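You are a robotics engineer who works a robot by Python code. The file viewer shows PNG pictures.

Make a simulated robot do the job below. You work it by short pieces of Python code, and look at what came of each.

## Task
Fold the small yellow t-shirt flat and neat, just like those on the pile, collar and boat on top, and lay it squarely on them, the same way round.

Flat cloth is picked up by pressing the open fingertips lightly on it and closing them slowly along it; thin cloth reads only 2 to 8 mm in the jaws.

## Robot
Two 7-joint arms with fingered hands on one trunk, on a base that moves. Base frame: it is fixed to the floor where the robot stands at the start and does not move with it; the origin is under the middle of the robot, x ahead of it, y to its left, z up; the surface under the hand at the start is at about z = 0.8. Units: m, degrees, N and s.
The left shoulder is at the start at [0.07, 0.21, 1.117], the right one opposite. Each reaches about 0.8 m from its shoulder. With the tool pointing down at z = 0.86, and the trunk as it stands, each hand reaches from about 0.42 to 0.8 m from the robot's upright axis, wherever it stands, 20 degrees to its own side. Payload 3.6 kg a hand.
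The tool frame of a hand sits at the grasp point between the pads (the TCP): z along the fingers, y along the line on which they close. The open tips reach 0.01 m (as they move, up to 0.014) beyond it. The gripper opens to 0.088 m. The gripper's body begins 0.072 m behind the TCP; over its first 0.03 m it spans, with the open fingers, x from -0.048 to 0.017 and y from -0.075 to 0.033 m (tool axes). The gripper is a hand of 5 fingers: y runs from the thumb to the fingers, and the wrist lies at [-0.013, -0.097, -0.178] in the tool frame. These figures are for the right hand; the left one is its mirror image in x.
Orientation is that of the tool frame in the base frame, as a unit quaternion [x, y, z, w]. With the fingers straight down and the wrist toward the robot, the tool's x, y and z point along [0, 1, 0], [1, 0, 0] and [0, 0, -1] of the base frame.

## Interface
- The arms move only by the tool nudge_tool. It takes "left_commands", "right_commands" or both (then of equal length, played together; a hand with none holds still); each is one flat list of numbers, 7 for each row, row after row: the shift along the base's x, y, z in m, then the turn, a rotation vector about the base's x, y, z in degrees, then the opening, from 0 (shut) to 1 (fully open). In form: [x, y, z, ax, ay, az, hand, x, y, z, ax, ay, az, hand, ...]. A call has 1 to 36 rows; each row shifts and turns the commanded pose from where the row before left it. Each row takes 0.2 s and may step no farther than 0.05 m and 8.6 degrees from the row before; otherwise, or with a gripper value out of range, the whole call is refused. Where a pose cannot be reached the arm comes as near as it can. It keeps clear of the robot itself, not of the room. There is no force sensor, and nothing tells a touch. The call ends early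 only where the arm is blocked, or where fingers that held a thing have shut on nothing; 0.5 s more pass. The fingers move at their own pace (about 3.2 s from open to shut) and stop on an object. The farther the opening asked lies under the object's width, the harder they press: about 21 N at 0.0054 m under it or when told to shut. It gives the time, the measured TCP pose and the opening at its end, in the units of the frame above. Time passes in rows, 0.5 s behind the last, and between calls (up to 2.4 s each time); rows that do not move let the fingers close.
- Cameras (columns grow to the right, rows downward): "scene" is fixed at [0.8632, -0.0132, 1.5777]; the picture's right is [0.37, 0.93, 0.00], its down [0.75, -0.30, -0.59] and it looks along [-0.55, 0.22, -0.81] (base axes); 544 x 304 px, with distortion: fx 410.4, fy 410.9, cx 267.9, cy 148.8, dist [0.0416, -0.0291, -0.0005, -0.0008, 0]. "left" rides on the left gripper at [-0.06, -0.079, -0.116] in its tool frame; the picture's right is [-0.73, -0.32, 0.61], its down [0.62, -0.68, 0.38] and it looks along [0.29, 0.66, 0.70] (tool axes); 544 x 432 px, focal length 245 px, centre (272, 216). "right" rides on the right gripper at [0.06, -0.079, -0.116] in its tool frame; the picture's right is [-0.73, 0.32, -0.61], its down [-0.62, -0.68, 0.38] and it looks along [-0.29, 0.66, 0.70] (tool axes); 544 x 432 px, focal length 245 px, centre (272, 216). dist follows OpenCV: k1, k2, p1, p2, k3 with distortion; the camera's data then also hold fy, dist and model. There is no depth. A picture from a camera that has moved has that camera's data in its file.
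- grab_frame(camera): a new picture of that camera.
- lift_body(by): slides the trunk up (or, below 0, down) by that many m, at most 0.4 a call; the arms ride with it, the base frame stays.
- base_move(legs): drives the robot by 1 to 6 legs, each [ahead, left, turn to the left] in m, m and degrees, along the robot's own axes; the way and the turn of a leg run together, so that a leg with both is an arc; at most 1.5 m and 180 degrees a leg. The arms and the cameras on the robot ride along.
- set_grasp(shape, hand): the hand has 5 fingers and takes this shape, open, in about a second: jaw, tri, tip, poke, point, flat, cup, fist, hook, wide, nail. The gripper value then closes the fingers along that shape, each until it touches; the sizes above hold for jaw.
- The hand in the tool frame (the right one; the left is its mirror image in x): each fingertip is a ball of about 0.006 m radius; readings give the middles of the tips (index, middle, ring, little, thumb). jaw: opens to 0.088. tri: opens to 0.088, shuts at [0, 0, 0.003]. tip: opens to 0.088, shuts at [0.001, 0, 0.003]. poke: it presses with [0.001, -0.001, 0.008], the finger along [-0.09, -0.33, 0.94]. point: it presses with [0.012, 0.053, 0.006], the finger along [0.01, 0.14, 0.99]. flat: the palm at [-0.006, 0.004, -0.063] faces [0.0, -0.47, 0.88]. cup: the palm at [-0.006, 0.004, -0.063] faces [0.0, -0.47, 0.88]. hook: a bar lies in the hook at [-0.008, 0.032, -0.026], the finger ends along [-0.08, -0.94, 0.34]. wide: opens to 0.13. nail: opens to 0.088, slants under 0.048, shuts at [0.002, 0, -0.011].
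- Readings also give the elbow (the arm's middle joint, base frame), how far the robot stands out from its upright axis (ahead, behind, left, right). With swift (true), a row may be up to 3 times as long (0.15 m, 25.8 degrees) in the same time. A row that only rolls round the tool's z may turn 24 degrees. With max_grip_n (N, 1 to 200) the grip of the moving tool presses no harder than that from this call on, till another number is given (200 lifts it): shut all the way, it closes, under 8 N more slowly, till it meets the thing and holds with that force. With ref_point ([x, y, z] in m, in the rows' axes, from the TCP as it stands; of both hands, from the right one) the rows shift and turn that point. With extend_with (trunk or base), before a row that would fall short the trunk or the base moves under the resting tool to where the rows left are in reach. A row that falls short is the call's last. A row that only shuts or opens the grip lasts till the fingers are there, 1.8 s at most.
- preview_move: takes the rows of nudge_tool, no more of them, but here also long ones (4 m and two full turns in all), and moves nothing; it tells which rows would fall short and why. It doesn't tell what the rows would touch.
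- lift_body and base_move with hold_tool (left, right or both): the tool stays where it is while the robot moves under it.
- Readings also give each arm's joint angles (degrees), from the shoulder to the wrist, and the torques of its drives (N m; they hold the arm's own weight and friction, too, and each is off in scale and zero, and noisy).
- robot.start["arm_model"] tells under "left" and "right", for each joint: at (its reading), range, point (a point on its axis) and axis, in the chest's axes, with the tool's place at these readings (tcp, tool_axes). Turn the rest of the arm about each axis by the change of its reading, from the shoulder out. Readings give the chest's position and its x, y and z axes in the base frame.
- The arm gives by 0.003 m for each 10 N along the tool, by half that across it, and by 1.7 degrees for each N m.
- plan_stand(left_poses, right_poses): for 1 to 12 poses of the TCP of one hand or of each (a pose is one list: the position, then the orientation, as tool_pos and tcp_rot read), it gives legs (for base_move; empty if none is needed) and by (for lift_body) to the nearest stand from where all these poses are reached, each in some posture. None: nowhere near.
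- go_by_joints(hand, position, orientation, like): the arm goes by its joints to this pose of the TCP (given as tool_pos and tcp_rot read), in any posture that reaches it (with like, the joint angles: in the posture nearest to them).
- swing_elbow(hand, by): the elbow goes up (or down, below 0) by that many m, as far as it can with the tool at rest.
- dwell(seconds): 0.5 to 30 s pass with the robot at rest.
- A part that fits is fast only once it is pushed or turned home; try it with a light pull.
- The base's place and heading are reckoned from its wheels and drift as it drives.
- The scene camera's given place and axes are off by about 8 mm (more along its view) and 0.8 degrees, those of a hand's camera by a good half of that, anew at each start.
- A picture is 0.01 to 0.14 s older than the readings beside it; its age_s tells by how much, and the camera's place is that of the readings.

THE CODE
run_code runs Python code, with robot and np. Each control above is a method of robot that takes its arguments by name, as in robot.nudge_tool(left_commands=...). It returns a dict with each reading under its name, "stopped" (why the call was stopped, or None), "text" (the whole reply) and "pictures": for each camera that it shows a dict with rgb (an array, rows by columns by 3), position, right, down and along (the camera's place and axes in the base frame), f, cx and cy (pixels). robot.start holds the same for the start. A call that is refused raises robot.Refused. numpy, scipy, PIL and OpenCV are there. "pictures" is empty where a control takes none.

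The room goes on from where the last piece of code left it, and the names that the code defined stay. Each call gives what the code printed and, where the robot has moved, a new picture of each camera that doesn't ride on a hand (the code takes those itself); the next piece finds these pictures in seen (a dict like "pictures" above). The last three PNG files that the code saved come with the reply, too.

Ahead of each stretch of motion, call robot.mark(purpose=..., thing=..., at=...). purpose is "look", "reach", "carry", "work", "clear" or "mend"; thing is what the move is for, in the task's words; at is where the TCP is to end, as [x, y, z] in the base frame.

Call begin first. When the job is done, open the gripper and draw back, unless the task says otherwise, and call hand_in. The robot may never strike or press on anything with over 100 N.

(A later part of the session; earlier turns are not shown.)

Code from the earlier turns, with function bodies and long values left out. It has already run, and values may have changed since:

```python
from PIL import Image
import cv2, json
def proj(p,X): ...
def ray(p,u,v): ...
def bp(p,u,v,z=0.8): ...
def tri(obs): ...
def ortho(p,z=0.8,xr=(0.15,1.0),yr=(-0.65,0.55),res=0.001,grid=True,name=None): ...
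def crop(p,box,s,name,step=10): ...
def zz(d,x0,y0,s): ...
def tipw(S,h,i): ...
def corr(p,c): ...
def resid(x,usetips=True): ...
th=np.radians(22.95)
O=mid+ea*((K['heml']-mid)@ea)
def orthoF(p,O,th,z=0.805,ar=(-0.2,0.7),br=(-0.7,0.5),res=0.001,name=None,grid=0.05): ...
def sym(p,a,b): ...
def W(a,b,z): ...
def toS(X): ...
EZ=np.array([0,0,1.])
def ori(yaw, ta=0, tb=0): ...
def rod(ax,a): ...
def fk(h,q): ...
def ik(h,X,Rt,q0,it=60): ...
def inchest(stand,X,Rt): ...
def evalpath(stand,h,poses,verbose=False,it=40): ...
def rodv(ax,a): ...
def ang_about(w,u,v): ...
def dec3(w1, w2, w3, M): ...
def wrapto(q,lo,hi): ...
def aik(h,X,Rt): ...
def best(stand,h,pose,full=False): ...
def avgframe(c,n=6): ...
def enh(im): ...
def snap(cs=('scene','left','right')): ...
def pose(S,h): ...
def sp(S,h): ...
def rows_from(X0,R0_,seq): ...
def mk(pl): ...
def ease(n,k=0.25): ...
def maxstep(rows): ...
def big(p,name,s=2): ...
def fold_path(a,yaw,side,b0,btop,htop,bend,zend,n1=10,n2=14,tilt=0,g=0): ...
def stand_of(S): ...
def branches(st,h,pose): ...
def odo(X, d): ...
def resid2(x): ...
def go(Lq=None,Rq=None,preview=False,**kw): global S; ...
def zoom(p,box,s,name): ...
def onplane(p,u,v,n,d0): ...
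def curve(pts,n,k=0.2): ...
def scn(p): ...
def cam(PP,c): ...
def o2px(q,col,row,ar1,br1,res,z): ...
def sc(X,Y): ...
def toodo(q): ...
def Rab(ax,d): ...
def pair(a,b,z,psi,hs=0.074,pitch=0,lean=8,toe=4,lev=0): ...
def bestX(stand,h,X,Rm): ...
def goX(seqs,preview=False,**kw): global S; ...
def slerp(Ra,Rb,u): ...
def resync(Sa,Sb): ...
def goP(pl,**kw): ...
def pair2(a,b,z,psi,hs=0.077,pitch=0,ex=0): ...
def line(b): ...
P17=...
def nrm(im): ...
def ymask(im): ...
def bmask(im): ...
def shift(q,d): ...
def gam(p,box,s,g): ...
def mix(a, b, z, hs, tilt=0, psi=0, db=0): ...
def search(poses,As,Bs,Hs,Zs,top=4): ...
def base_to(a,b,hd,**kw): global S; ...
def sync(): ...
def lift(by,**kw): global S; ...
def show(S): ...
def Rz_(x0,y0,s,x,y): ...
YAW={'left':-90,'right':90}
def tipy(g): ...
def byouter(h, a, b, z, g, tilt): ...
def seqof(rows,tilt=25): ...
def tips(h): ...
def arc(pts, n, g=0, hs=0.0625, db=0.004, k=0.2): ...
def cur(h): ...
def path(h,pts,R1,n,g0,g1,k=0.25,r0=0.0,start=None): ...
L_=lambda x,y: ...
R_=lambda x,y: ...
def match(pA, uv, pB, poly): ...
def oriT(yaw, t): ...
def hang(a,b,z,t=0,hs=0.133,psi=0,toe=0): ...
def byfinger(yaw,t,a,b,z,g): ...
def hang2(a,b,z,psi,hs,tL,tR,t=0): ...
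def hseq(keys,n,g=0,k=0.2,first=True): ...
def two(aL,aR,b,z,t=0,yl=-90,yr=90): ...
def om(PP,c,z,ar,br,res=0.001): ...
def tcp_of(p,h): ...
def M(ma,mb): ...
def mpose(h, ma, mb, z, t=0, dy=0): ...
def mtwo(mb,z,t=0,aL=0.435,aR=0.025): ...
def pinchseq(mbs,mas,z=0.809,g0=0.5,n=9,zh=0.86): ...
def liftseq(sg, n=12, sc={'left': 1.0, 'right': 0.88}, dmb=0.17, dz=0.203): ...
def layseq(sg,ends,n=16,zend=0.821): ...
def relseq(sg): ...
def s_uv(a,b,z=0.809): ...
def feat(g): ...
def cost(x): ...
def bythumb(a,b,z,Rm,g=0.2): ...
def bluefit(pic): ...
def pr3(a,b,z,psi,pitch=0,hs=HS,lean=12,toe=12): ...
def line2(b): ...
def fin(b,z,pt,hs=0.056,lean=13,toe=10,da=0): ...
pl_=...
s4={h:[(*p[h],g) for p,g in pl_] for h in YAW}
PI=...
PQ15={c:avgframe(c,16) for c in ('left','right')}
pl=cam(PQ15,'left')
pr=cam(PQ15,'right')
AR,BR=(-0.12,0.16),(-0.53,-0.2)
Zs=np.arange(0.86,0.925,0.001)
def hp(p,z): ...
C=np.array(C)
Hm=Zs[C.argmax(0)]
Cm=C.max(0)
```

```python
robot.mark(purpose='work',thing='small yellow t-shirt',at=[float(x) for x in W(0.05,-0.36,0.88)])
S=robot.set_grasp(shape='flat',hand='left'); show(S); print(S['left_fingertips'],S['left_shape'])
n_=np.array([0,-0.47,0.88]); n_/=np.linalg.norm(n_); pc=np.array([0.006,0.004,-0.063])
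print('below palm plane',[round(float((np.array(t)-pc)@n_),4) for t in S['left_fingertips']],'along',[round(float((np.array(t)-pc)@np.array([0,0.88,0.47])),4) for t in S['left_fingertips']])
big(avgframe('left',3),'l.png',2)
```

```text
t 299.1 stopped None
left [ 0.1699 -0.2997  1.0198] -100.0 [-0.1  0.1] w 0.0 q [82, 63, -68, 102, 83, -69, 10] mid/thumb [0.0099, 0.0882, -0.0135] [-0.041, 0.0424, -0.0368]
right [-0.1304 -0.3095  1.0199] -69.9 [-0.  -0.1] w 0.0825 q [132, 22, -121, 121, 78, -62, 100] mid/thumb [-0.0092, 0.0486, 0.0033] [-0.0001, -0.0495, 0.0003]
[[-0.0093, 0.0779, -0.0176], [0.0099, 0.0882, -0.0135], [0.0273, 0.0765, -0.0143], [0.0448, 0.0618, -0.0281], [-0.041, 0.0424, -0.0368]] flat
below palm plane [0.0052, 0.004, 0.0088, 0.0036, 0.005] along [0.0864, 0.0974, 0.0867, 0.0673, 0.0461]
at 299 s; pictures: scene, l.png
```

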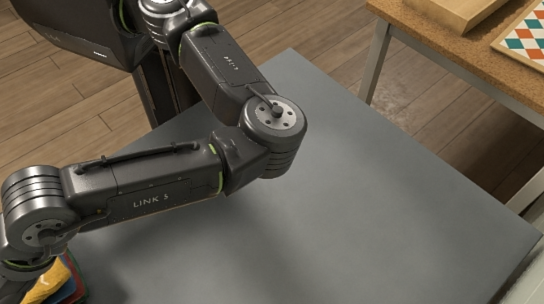

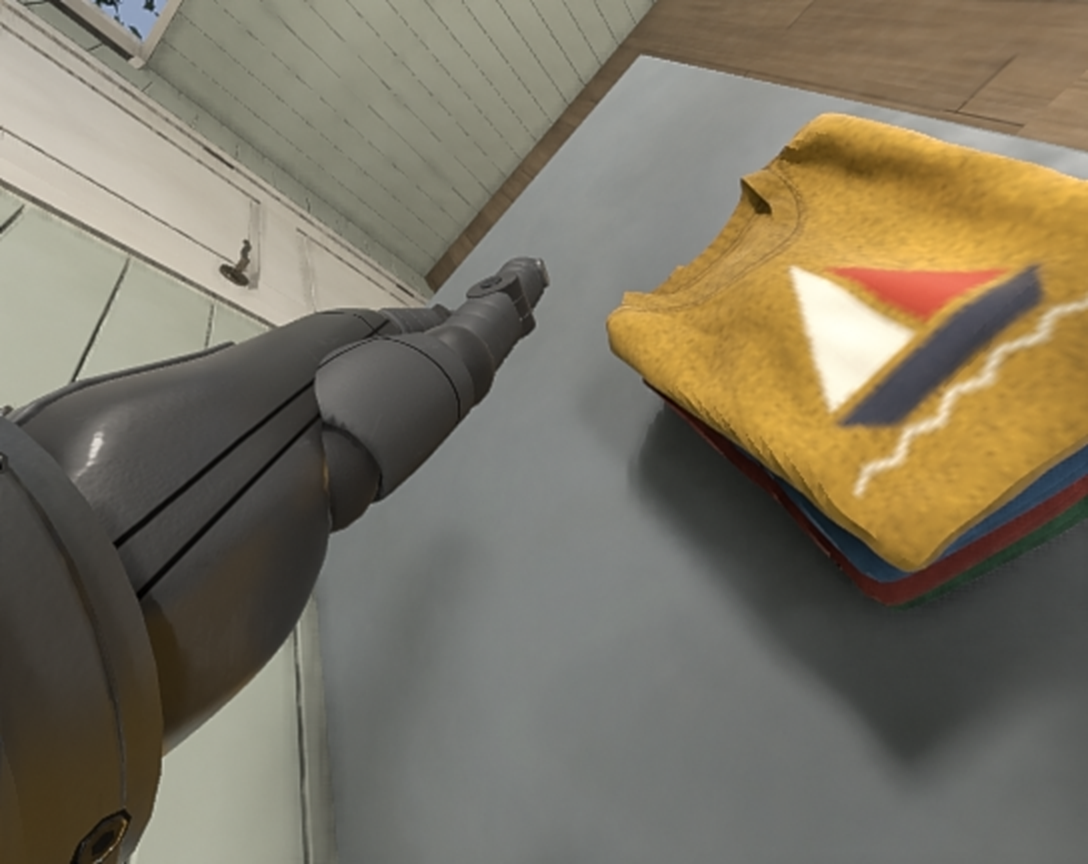

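```python
Rf=oriT(-95,-23); tp=np.array(S['left_fingertips']); mid=tp[1]
def flatpose(a,b,zu,Rm=Rf):
    low=(tp@Rm.T)[:,2].max()*0+ (tp@Rm.T)[:,2].min()
    X=W(a,b,0)-Rm@mid; X[2]=zu+0.006-low; return X
Xp=flatpose(0.054,-0.402,0.880)
print([np.round(toS(Xp+Rf@t),3).tolist() for t in tp],'cam',np.round(toS(Xp+Rf@np.array([-0.06,-0.079,-0.116])),3),'wrist',np.round(toS(Xp+Rf@np.array([0.013,-0.097,-0.178])),3),'palm',np.round(toS(Xp+Rf@pc),3))
q=np.array(toS(Xp))
sF=path('left',[q+[0.03,0.003,0.095],q+[0,0,0.04]],Rf,9,1,1,k=0.3)
Rs=path('left',[q],Rf,7,1,1); sF=[(X,Rs[min(6,i)][1],1) for i,(X,_,g) in enumerate(sF)]
sF+=[(Xp+EZ*dz,Rf,1) for dz in (0.03,0.021,0.013,0.007,0.002,0,0,0,0.004,0.014,0.03,0.05)]
sF+=path('left',[q+[0.02,0.005,0.10],(0.17,-0.30,1.02)],oriT(-100,0),9,1,1,start=sF[-1],r0=0.15)
if goX({'left':sF},preview=True):
    goX({'left':sF})
    PQ16={c:avgframe(c,16) for c in ('left','right')}
    big(PQ16['left'],'l.png',2); big(PQ16['right'],'r.png',2)
    def heights(PQ):
        pl=cam(PQ,'left'); pr=cam(PQ,'right'); C=[]
        for z in Zs:
            x,y=hp(pl,z),hp(pr,z); x=np.clip(x,-0.03,0.03); y=np.clip(y,-0.03,0.03); f=lambda m:cv2.GaussianBlur(m,(0,0),6)
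            C.append(f(x*y)/np.sqrt(f(x*x)*f(y*y)+1e-12))
        C=np.array(C); Hm=Zs[C.argmax(0)]; Cm=C.max(0)
        for a_ in np.arange(0.11,-0.09,-0.02):
            r_=int(round((AR[1]-a_)/0.001)); print(round(a_,2),' '.join(f'{(Hm[r_,int(round((BR[1]-b_)/0.001))]-0.862)*1000:3.0f}{"?" if Cm[r_,int(round((BR[1]-b_)/0.001))]<0.45 else " "}' for b_ in np.arange(-0.24,-0.49,-0.02)))
        Image.fromarray(np.hstack([orthoF(p,O,th,z=0.885,ar=AR,br=BR,res=0.0005,grid=0.025) for p in (pl,pr)])).save('o1.png')
    heights(PQ16)
```

```text
[[0.036, -0.389, 0.89], [0.054, -0.402, 0.89], [0.072, -0.392, 0.886], [0.091, -0.375, 0.893], [0.008, -0.346, 0.893]] cam [ 0.001 -0.203  0.919] wrist [ 0.078 -0.168  0.969] palm [ 0.059 -0.305  0.903]
{'left_commands': (np.float64(0.0272), np.float64(4.18))}
every row is in reach
left fingertips at the last pose, as now bent (base frame): [[0.593, -0.34, 1.037], [0.613, -0.345, 1.034], [0.628, -0.331, 1.035], [0.642, -0.312, 1.048], [0.555, -0.312, 1.057]]
t 305.7 stopped None
left [ 0.1699 -0.2998  1.02  ] -100.2 [-0.2  0.3] w 0.0 q [83, 63, -69, 102, 84, -68, 10] mid/thumb [0.0091, 0.0863, -0.0131] [-0.0337, 0.0487, -0.0399]
right [-0.1304 -0.3095  1.0198] -69.9 [-0.  -0.1] w 0.0825 q [132, 22, -121, 121, 78, -62, 100] mid/thumb [-0.0092, 0.0486, 0.0033] [-0.0001, -0.0495, 0.0003]
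0.11  63?  -2?  23?  26   28   30   29   29   28   33   32   39   39 
0.09  63?  63?  26   32   34   36   36   33   33   36   37   55   32 
0.07  -2?  -2?  24   27   29   31   33   31   30   29   29   27   28 
0.05  13?   9   24   26   31   37   38   34   32   30   51?  18?  18 
0.03  62?  30   26   24   33   33   39   38   36   32?  11?  13   12 
0.01  -2?  37?  28   35   33   33   34   36   32   30?  31   11    1 
-0.01  47?  49?  44   29   26   27   23?  25?  23   21   18?  11    1?
-0.03  58?  26?  43   26   23   21   20   20   20   19   19   22   22?
-0.05  63?  -1?  18?  62?  30   30   23   55   56   25   22   23?   1?
-0.07  -2?  62?  59?  -2?  53?  25   34   32?  31   33   35?  33   25
at 306 s; pictures: scene, l.png, r.png, o1.png
```

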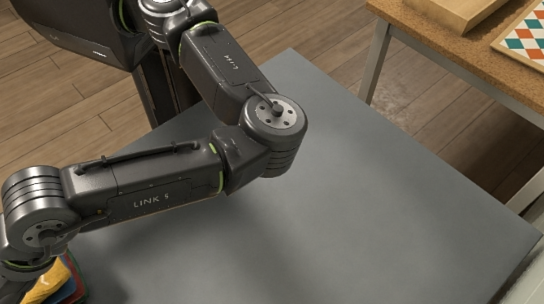

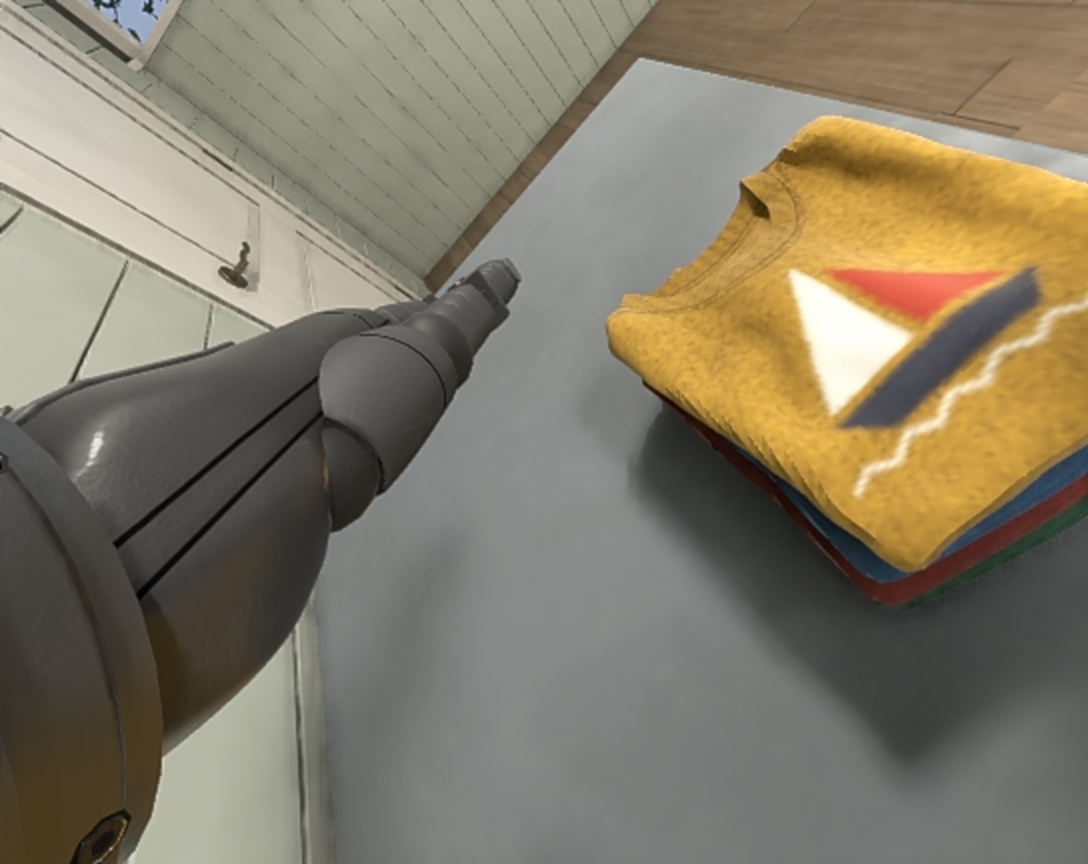

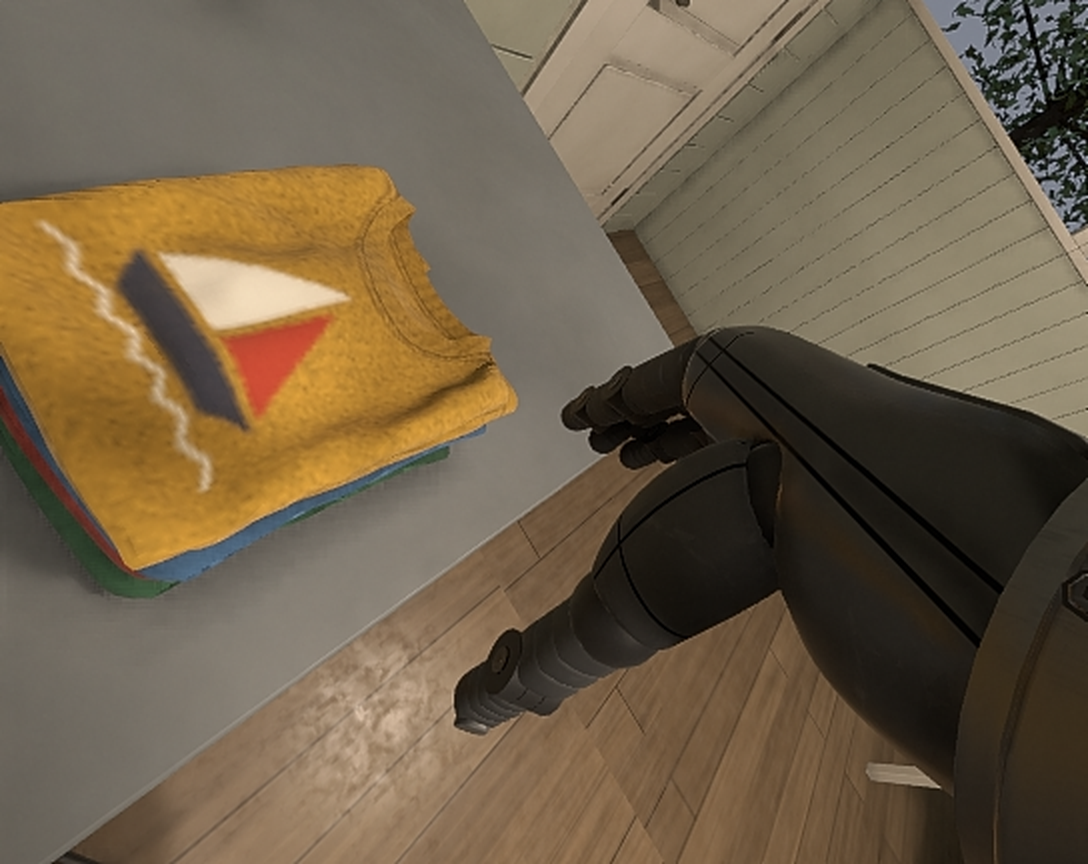

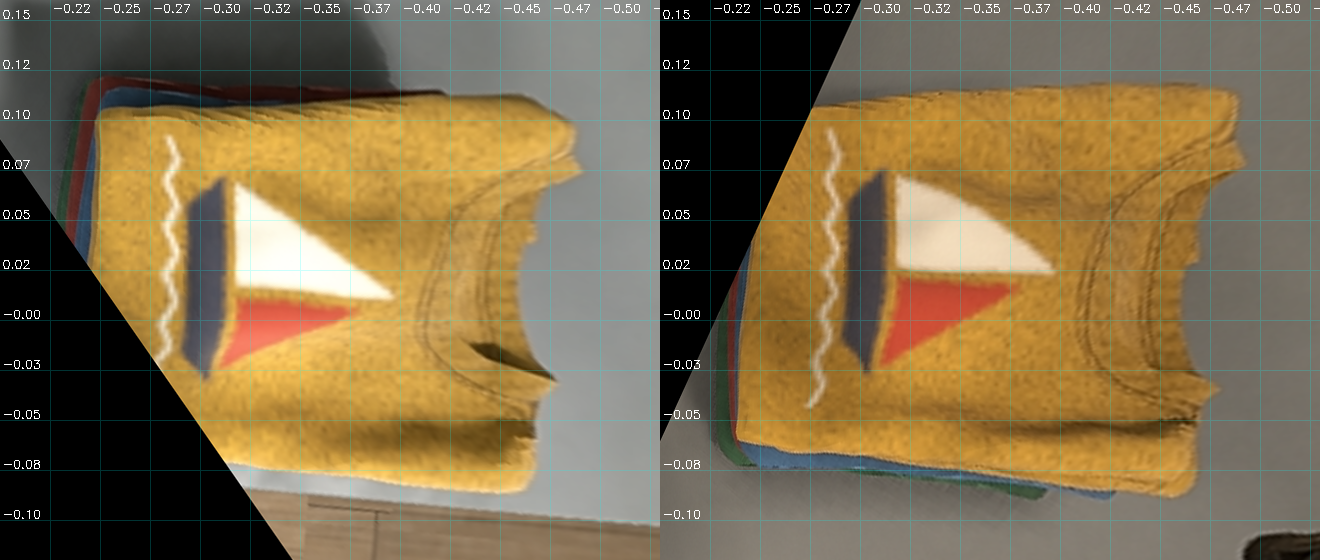

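```python
robot.mark(purpose='clear',thing='small yellow t-shirt',at=[float(x) for x in W(-0.17,-0.29,1.08)])
S=robot.set_grasp(shape='jaw',hand='left')
sC={'left':path('left',[(0.23,-0.27,1.08)],oriT(-100,0),7,1,1,k=0.35),'right':path('right',[(-0.17,-0.30,1.08)],oriT(-70,0),7,1,1,k=0.35)}
if goX(sC,preview=True):
    goX(sC)
    PE={c:avgframe(c,8) for c in ('left','right','scene')}
    pl=cam(PE,'left'); pr=cam(PE,'right')
    big(PE['left'],'l.png',2); big(PE['right'],'r.png',2)
    Image.fromarray(np.hstack([orthoF(p,O,th,z=0.886,ar=AR,br=BR,res=0.0005,grid=0.025) for p in (pl,pr)])).save('o1.png')
```

```text
{'left_commands': (np.float64(0.0176), np.float64(0.0)), 'right_commands': (np.float64(0.0143), np.float64(0.0))}
every row is in reach
left fingertips at the last pose, as now bent (base frame): [[0.634, -0.26, 1.078], [0.648, -0.258, 1.077], [0.664, -0.259, 1.081], [0.677, -0.253, 1.099], [0.609, -0.17, 1.077]]
right fingertips at the last pose, as now bent (base frame): [[0.308, -0.426, 1.077], [0.298, -0.437, 1.077], [0.289, -0.448, 1.08], [0.278, -0.454, 1.096], [0.237, -0.358, 1.079]]
t 308.6 stopped None
left [ 0.2303 -0.2697  1.0804] -100.2 [-0.2  0.3] w 0.0851 q [93, 68, -71, 95, 94, -74, -1] mid/thumb [0.0079, 0.0506, 0.0027] [-0.0005, -0.0496, 0.0009]
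right [-0.1699 -0.3002  1.08  ] -69.9 [-0.  -0.1] w 0.0825 q [141, 31, -118, 125, 88, -65, 90] mid/thumb [-0.0092, 0.0486, 0.0033] [-0.0001, -0.0495, 0.0003]
at 309 s; pictures: scene, l.png, r.png, o1.png
```

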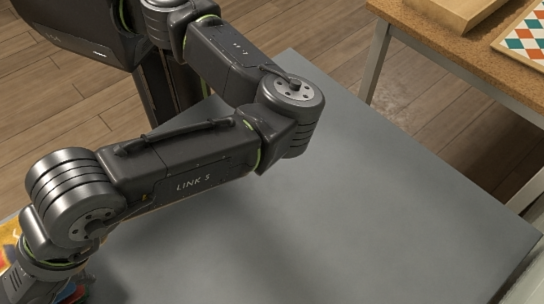

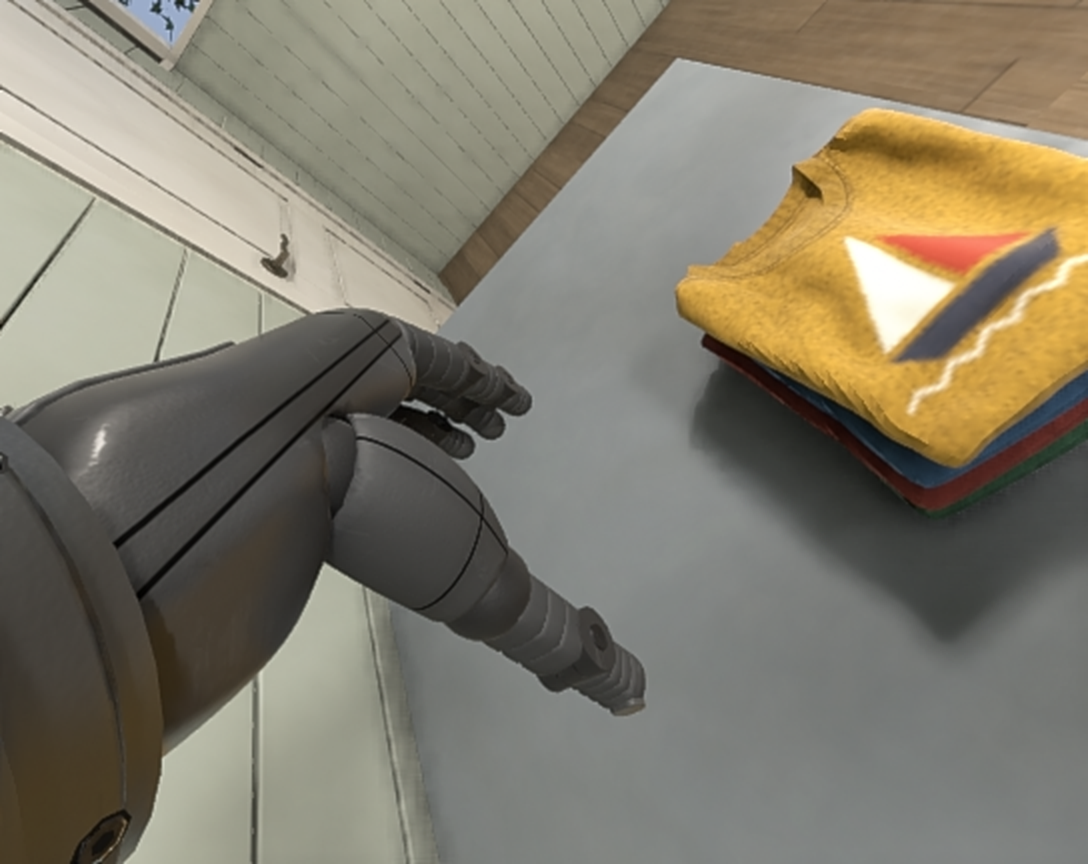

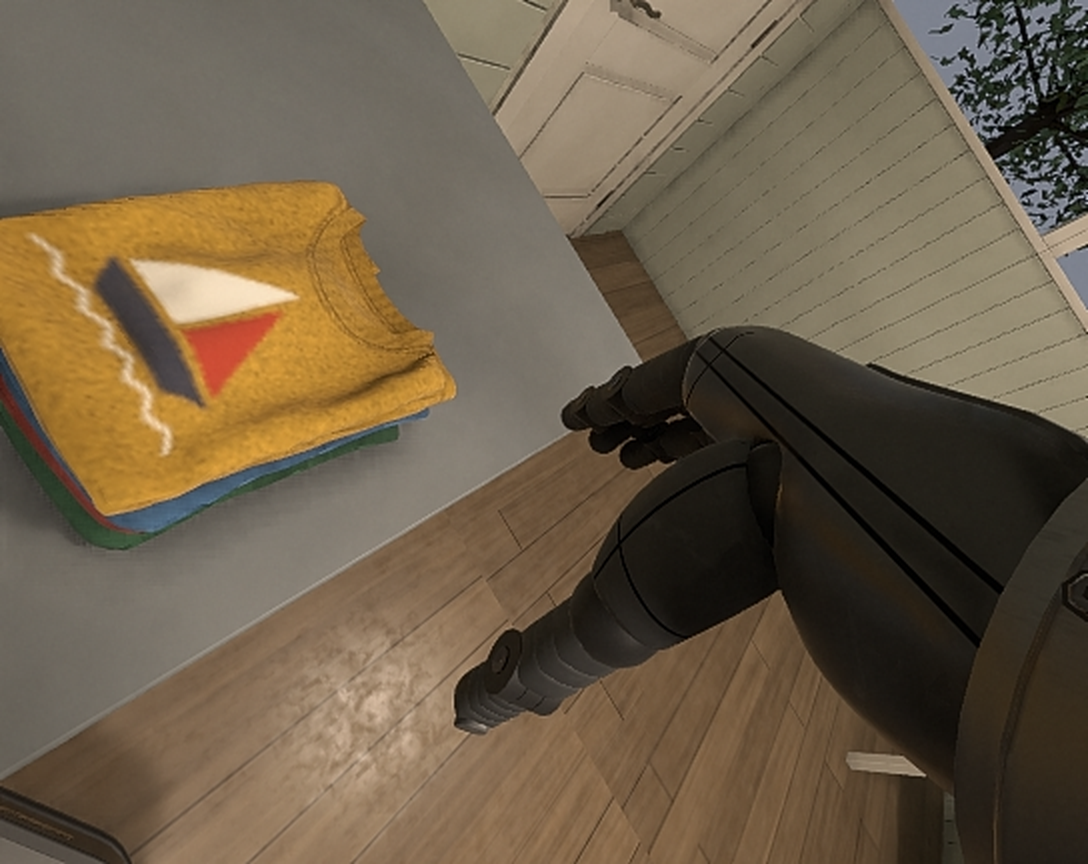

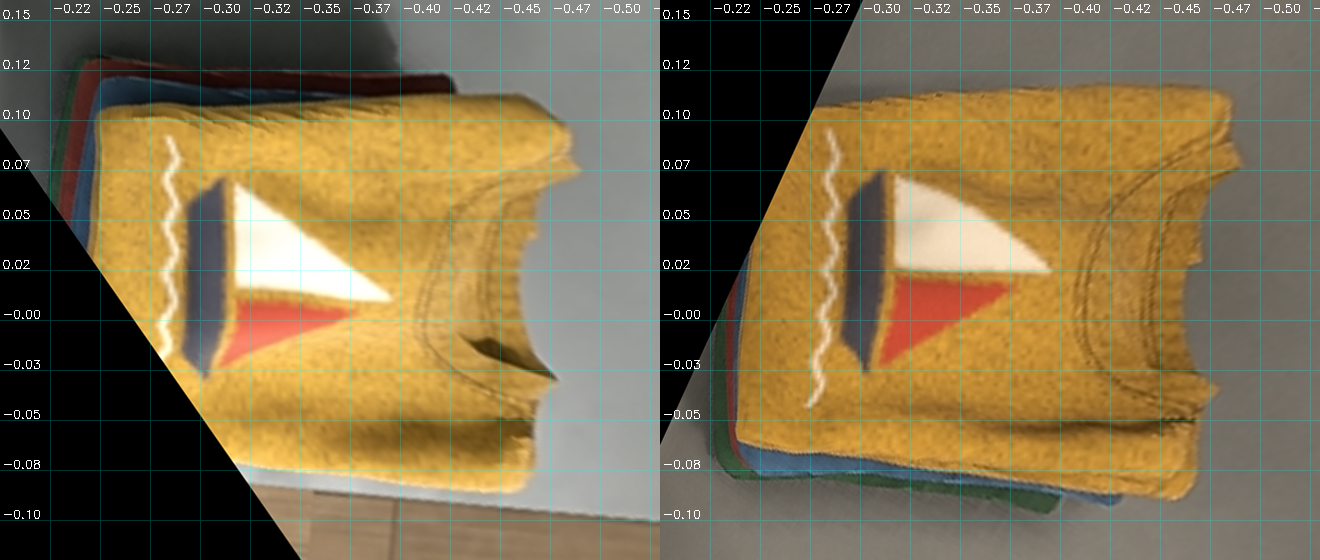

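Request:
hand_in()

```text
Handed in.
```

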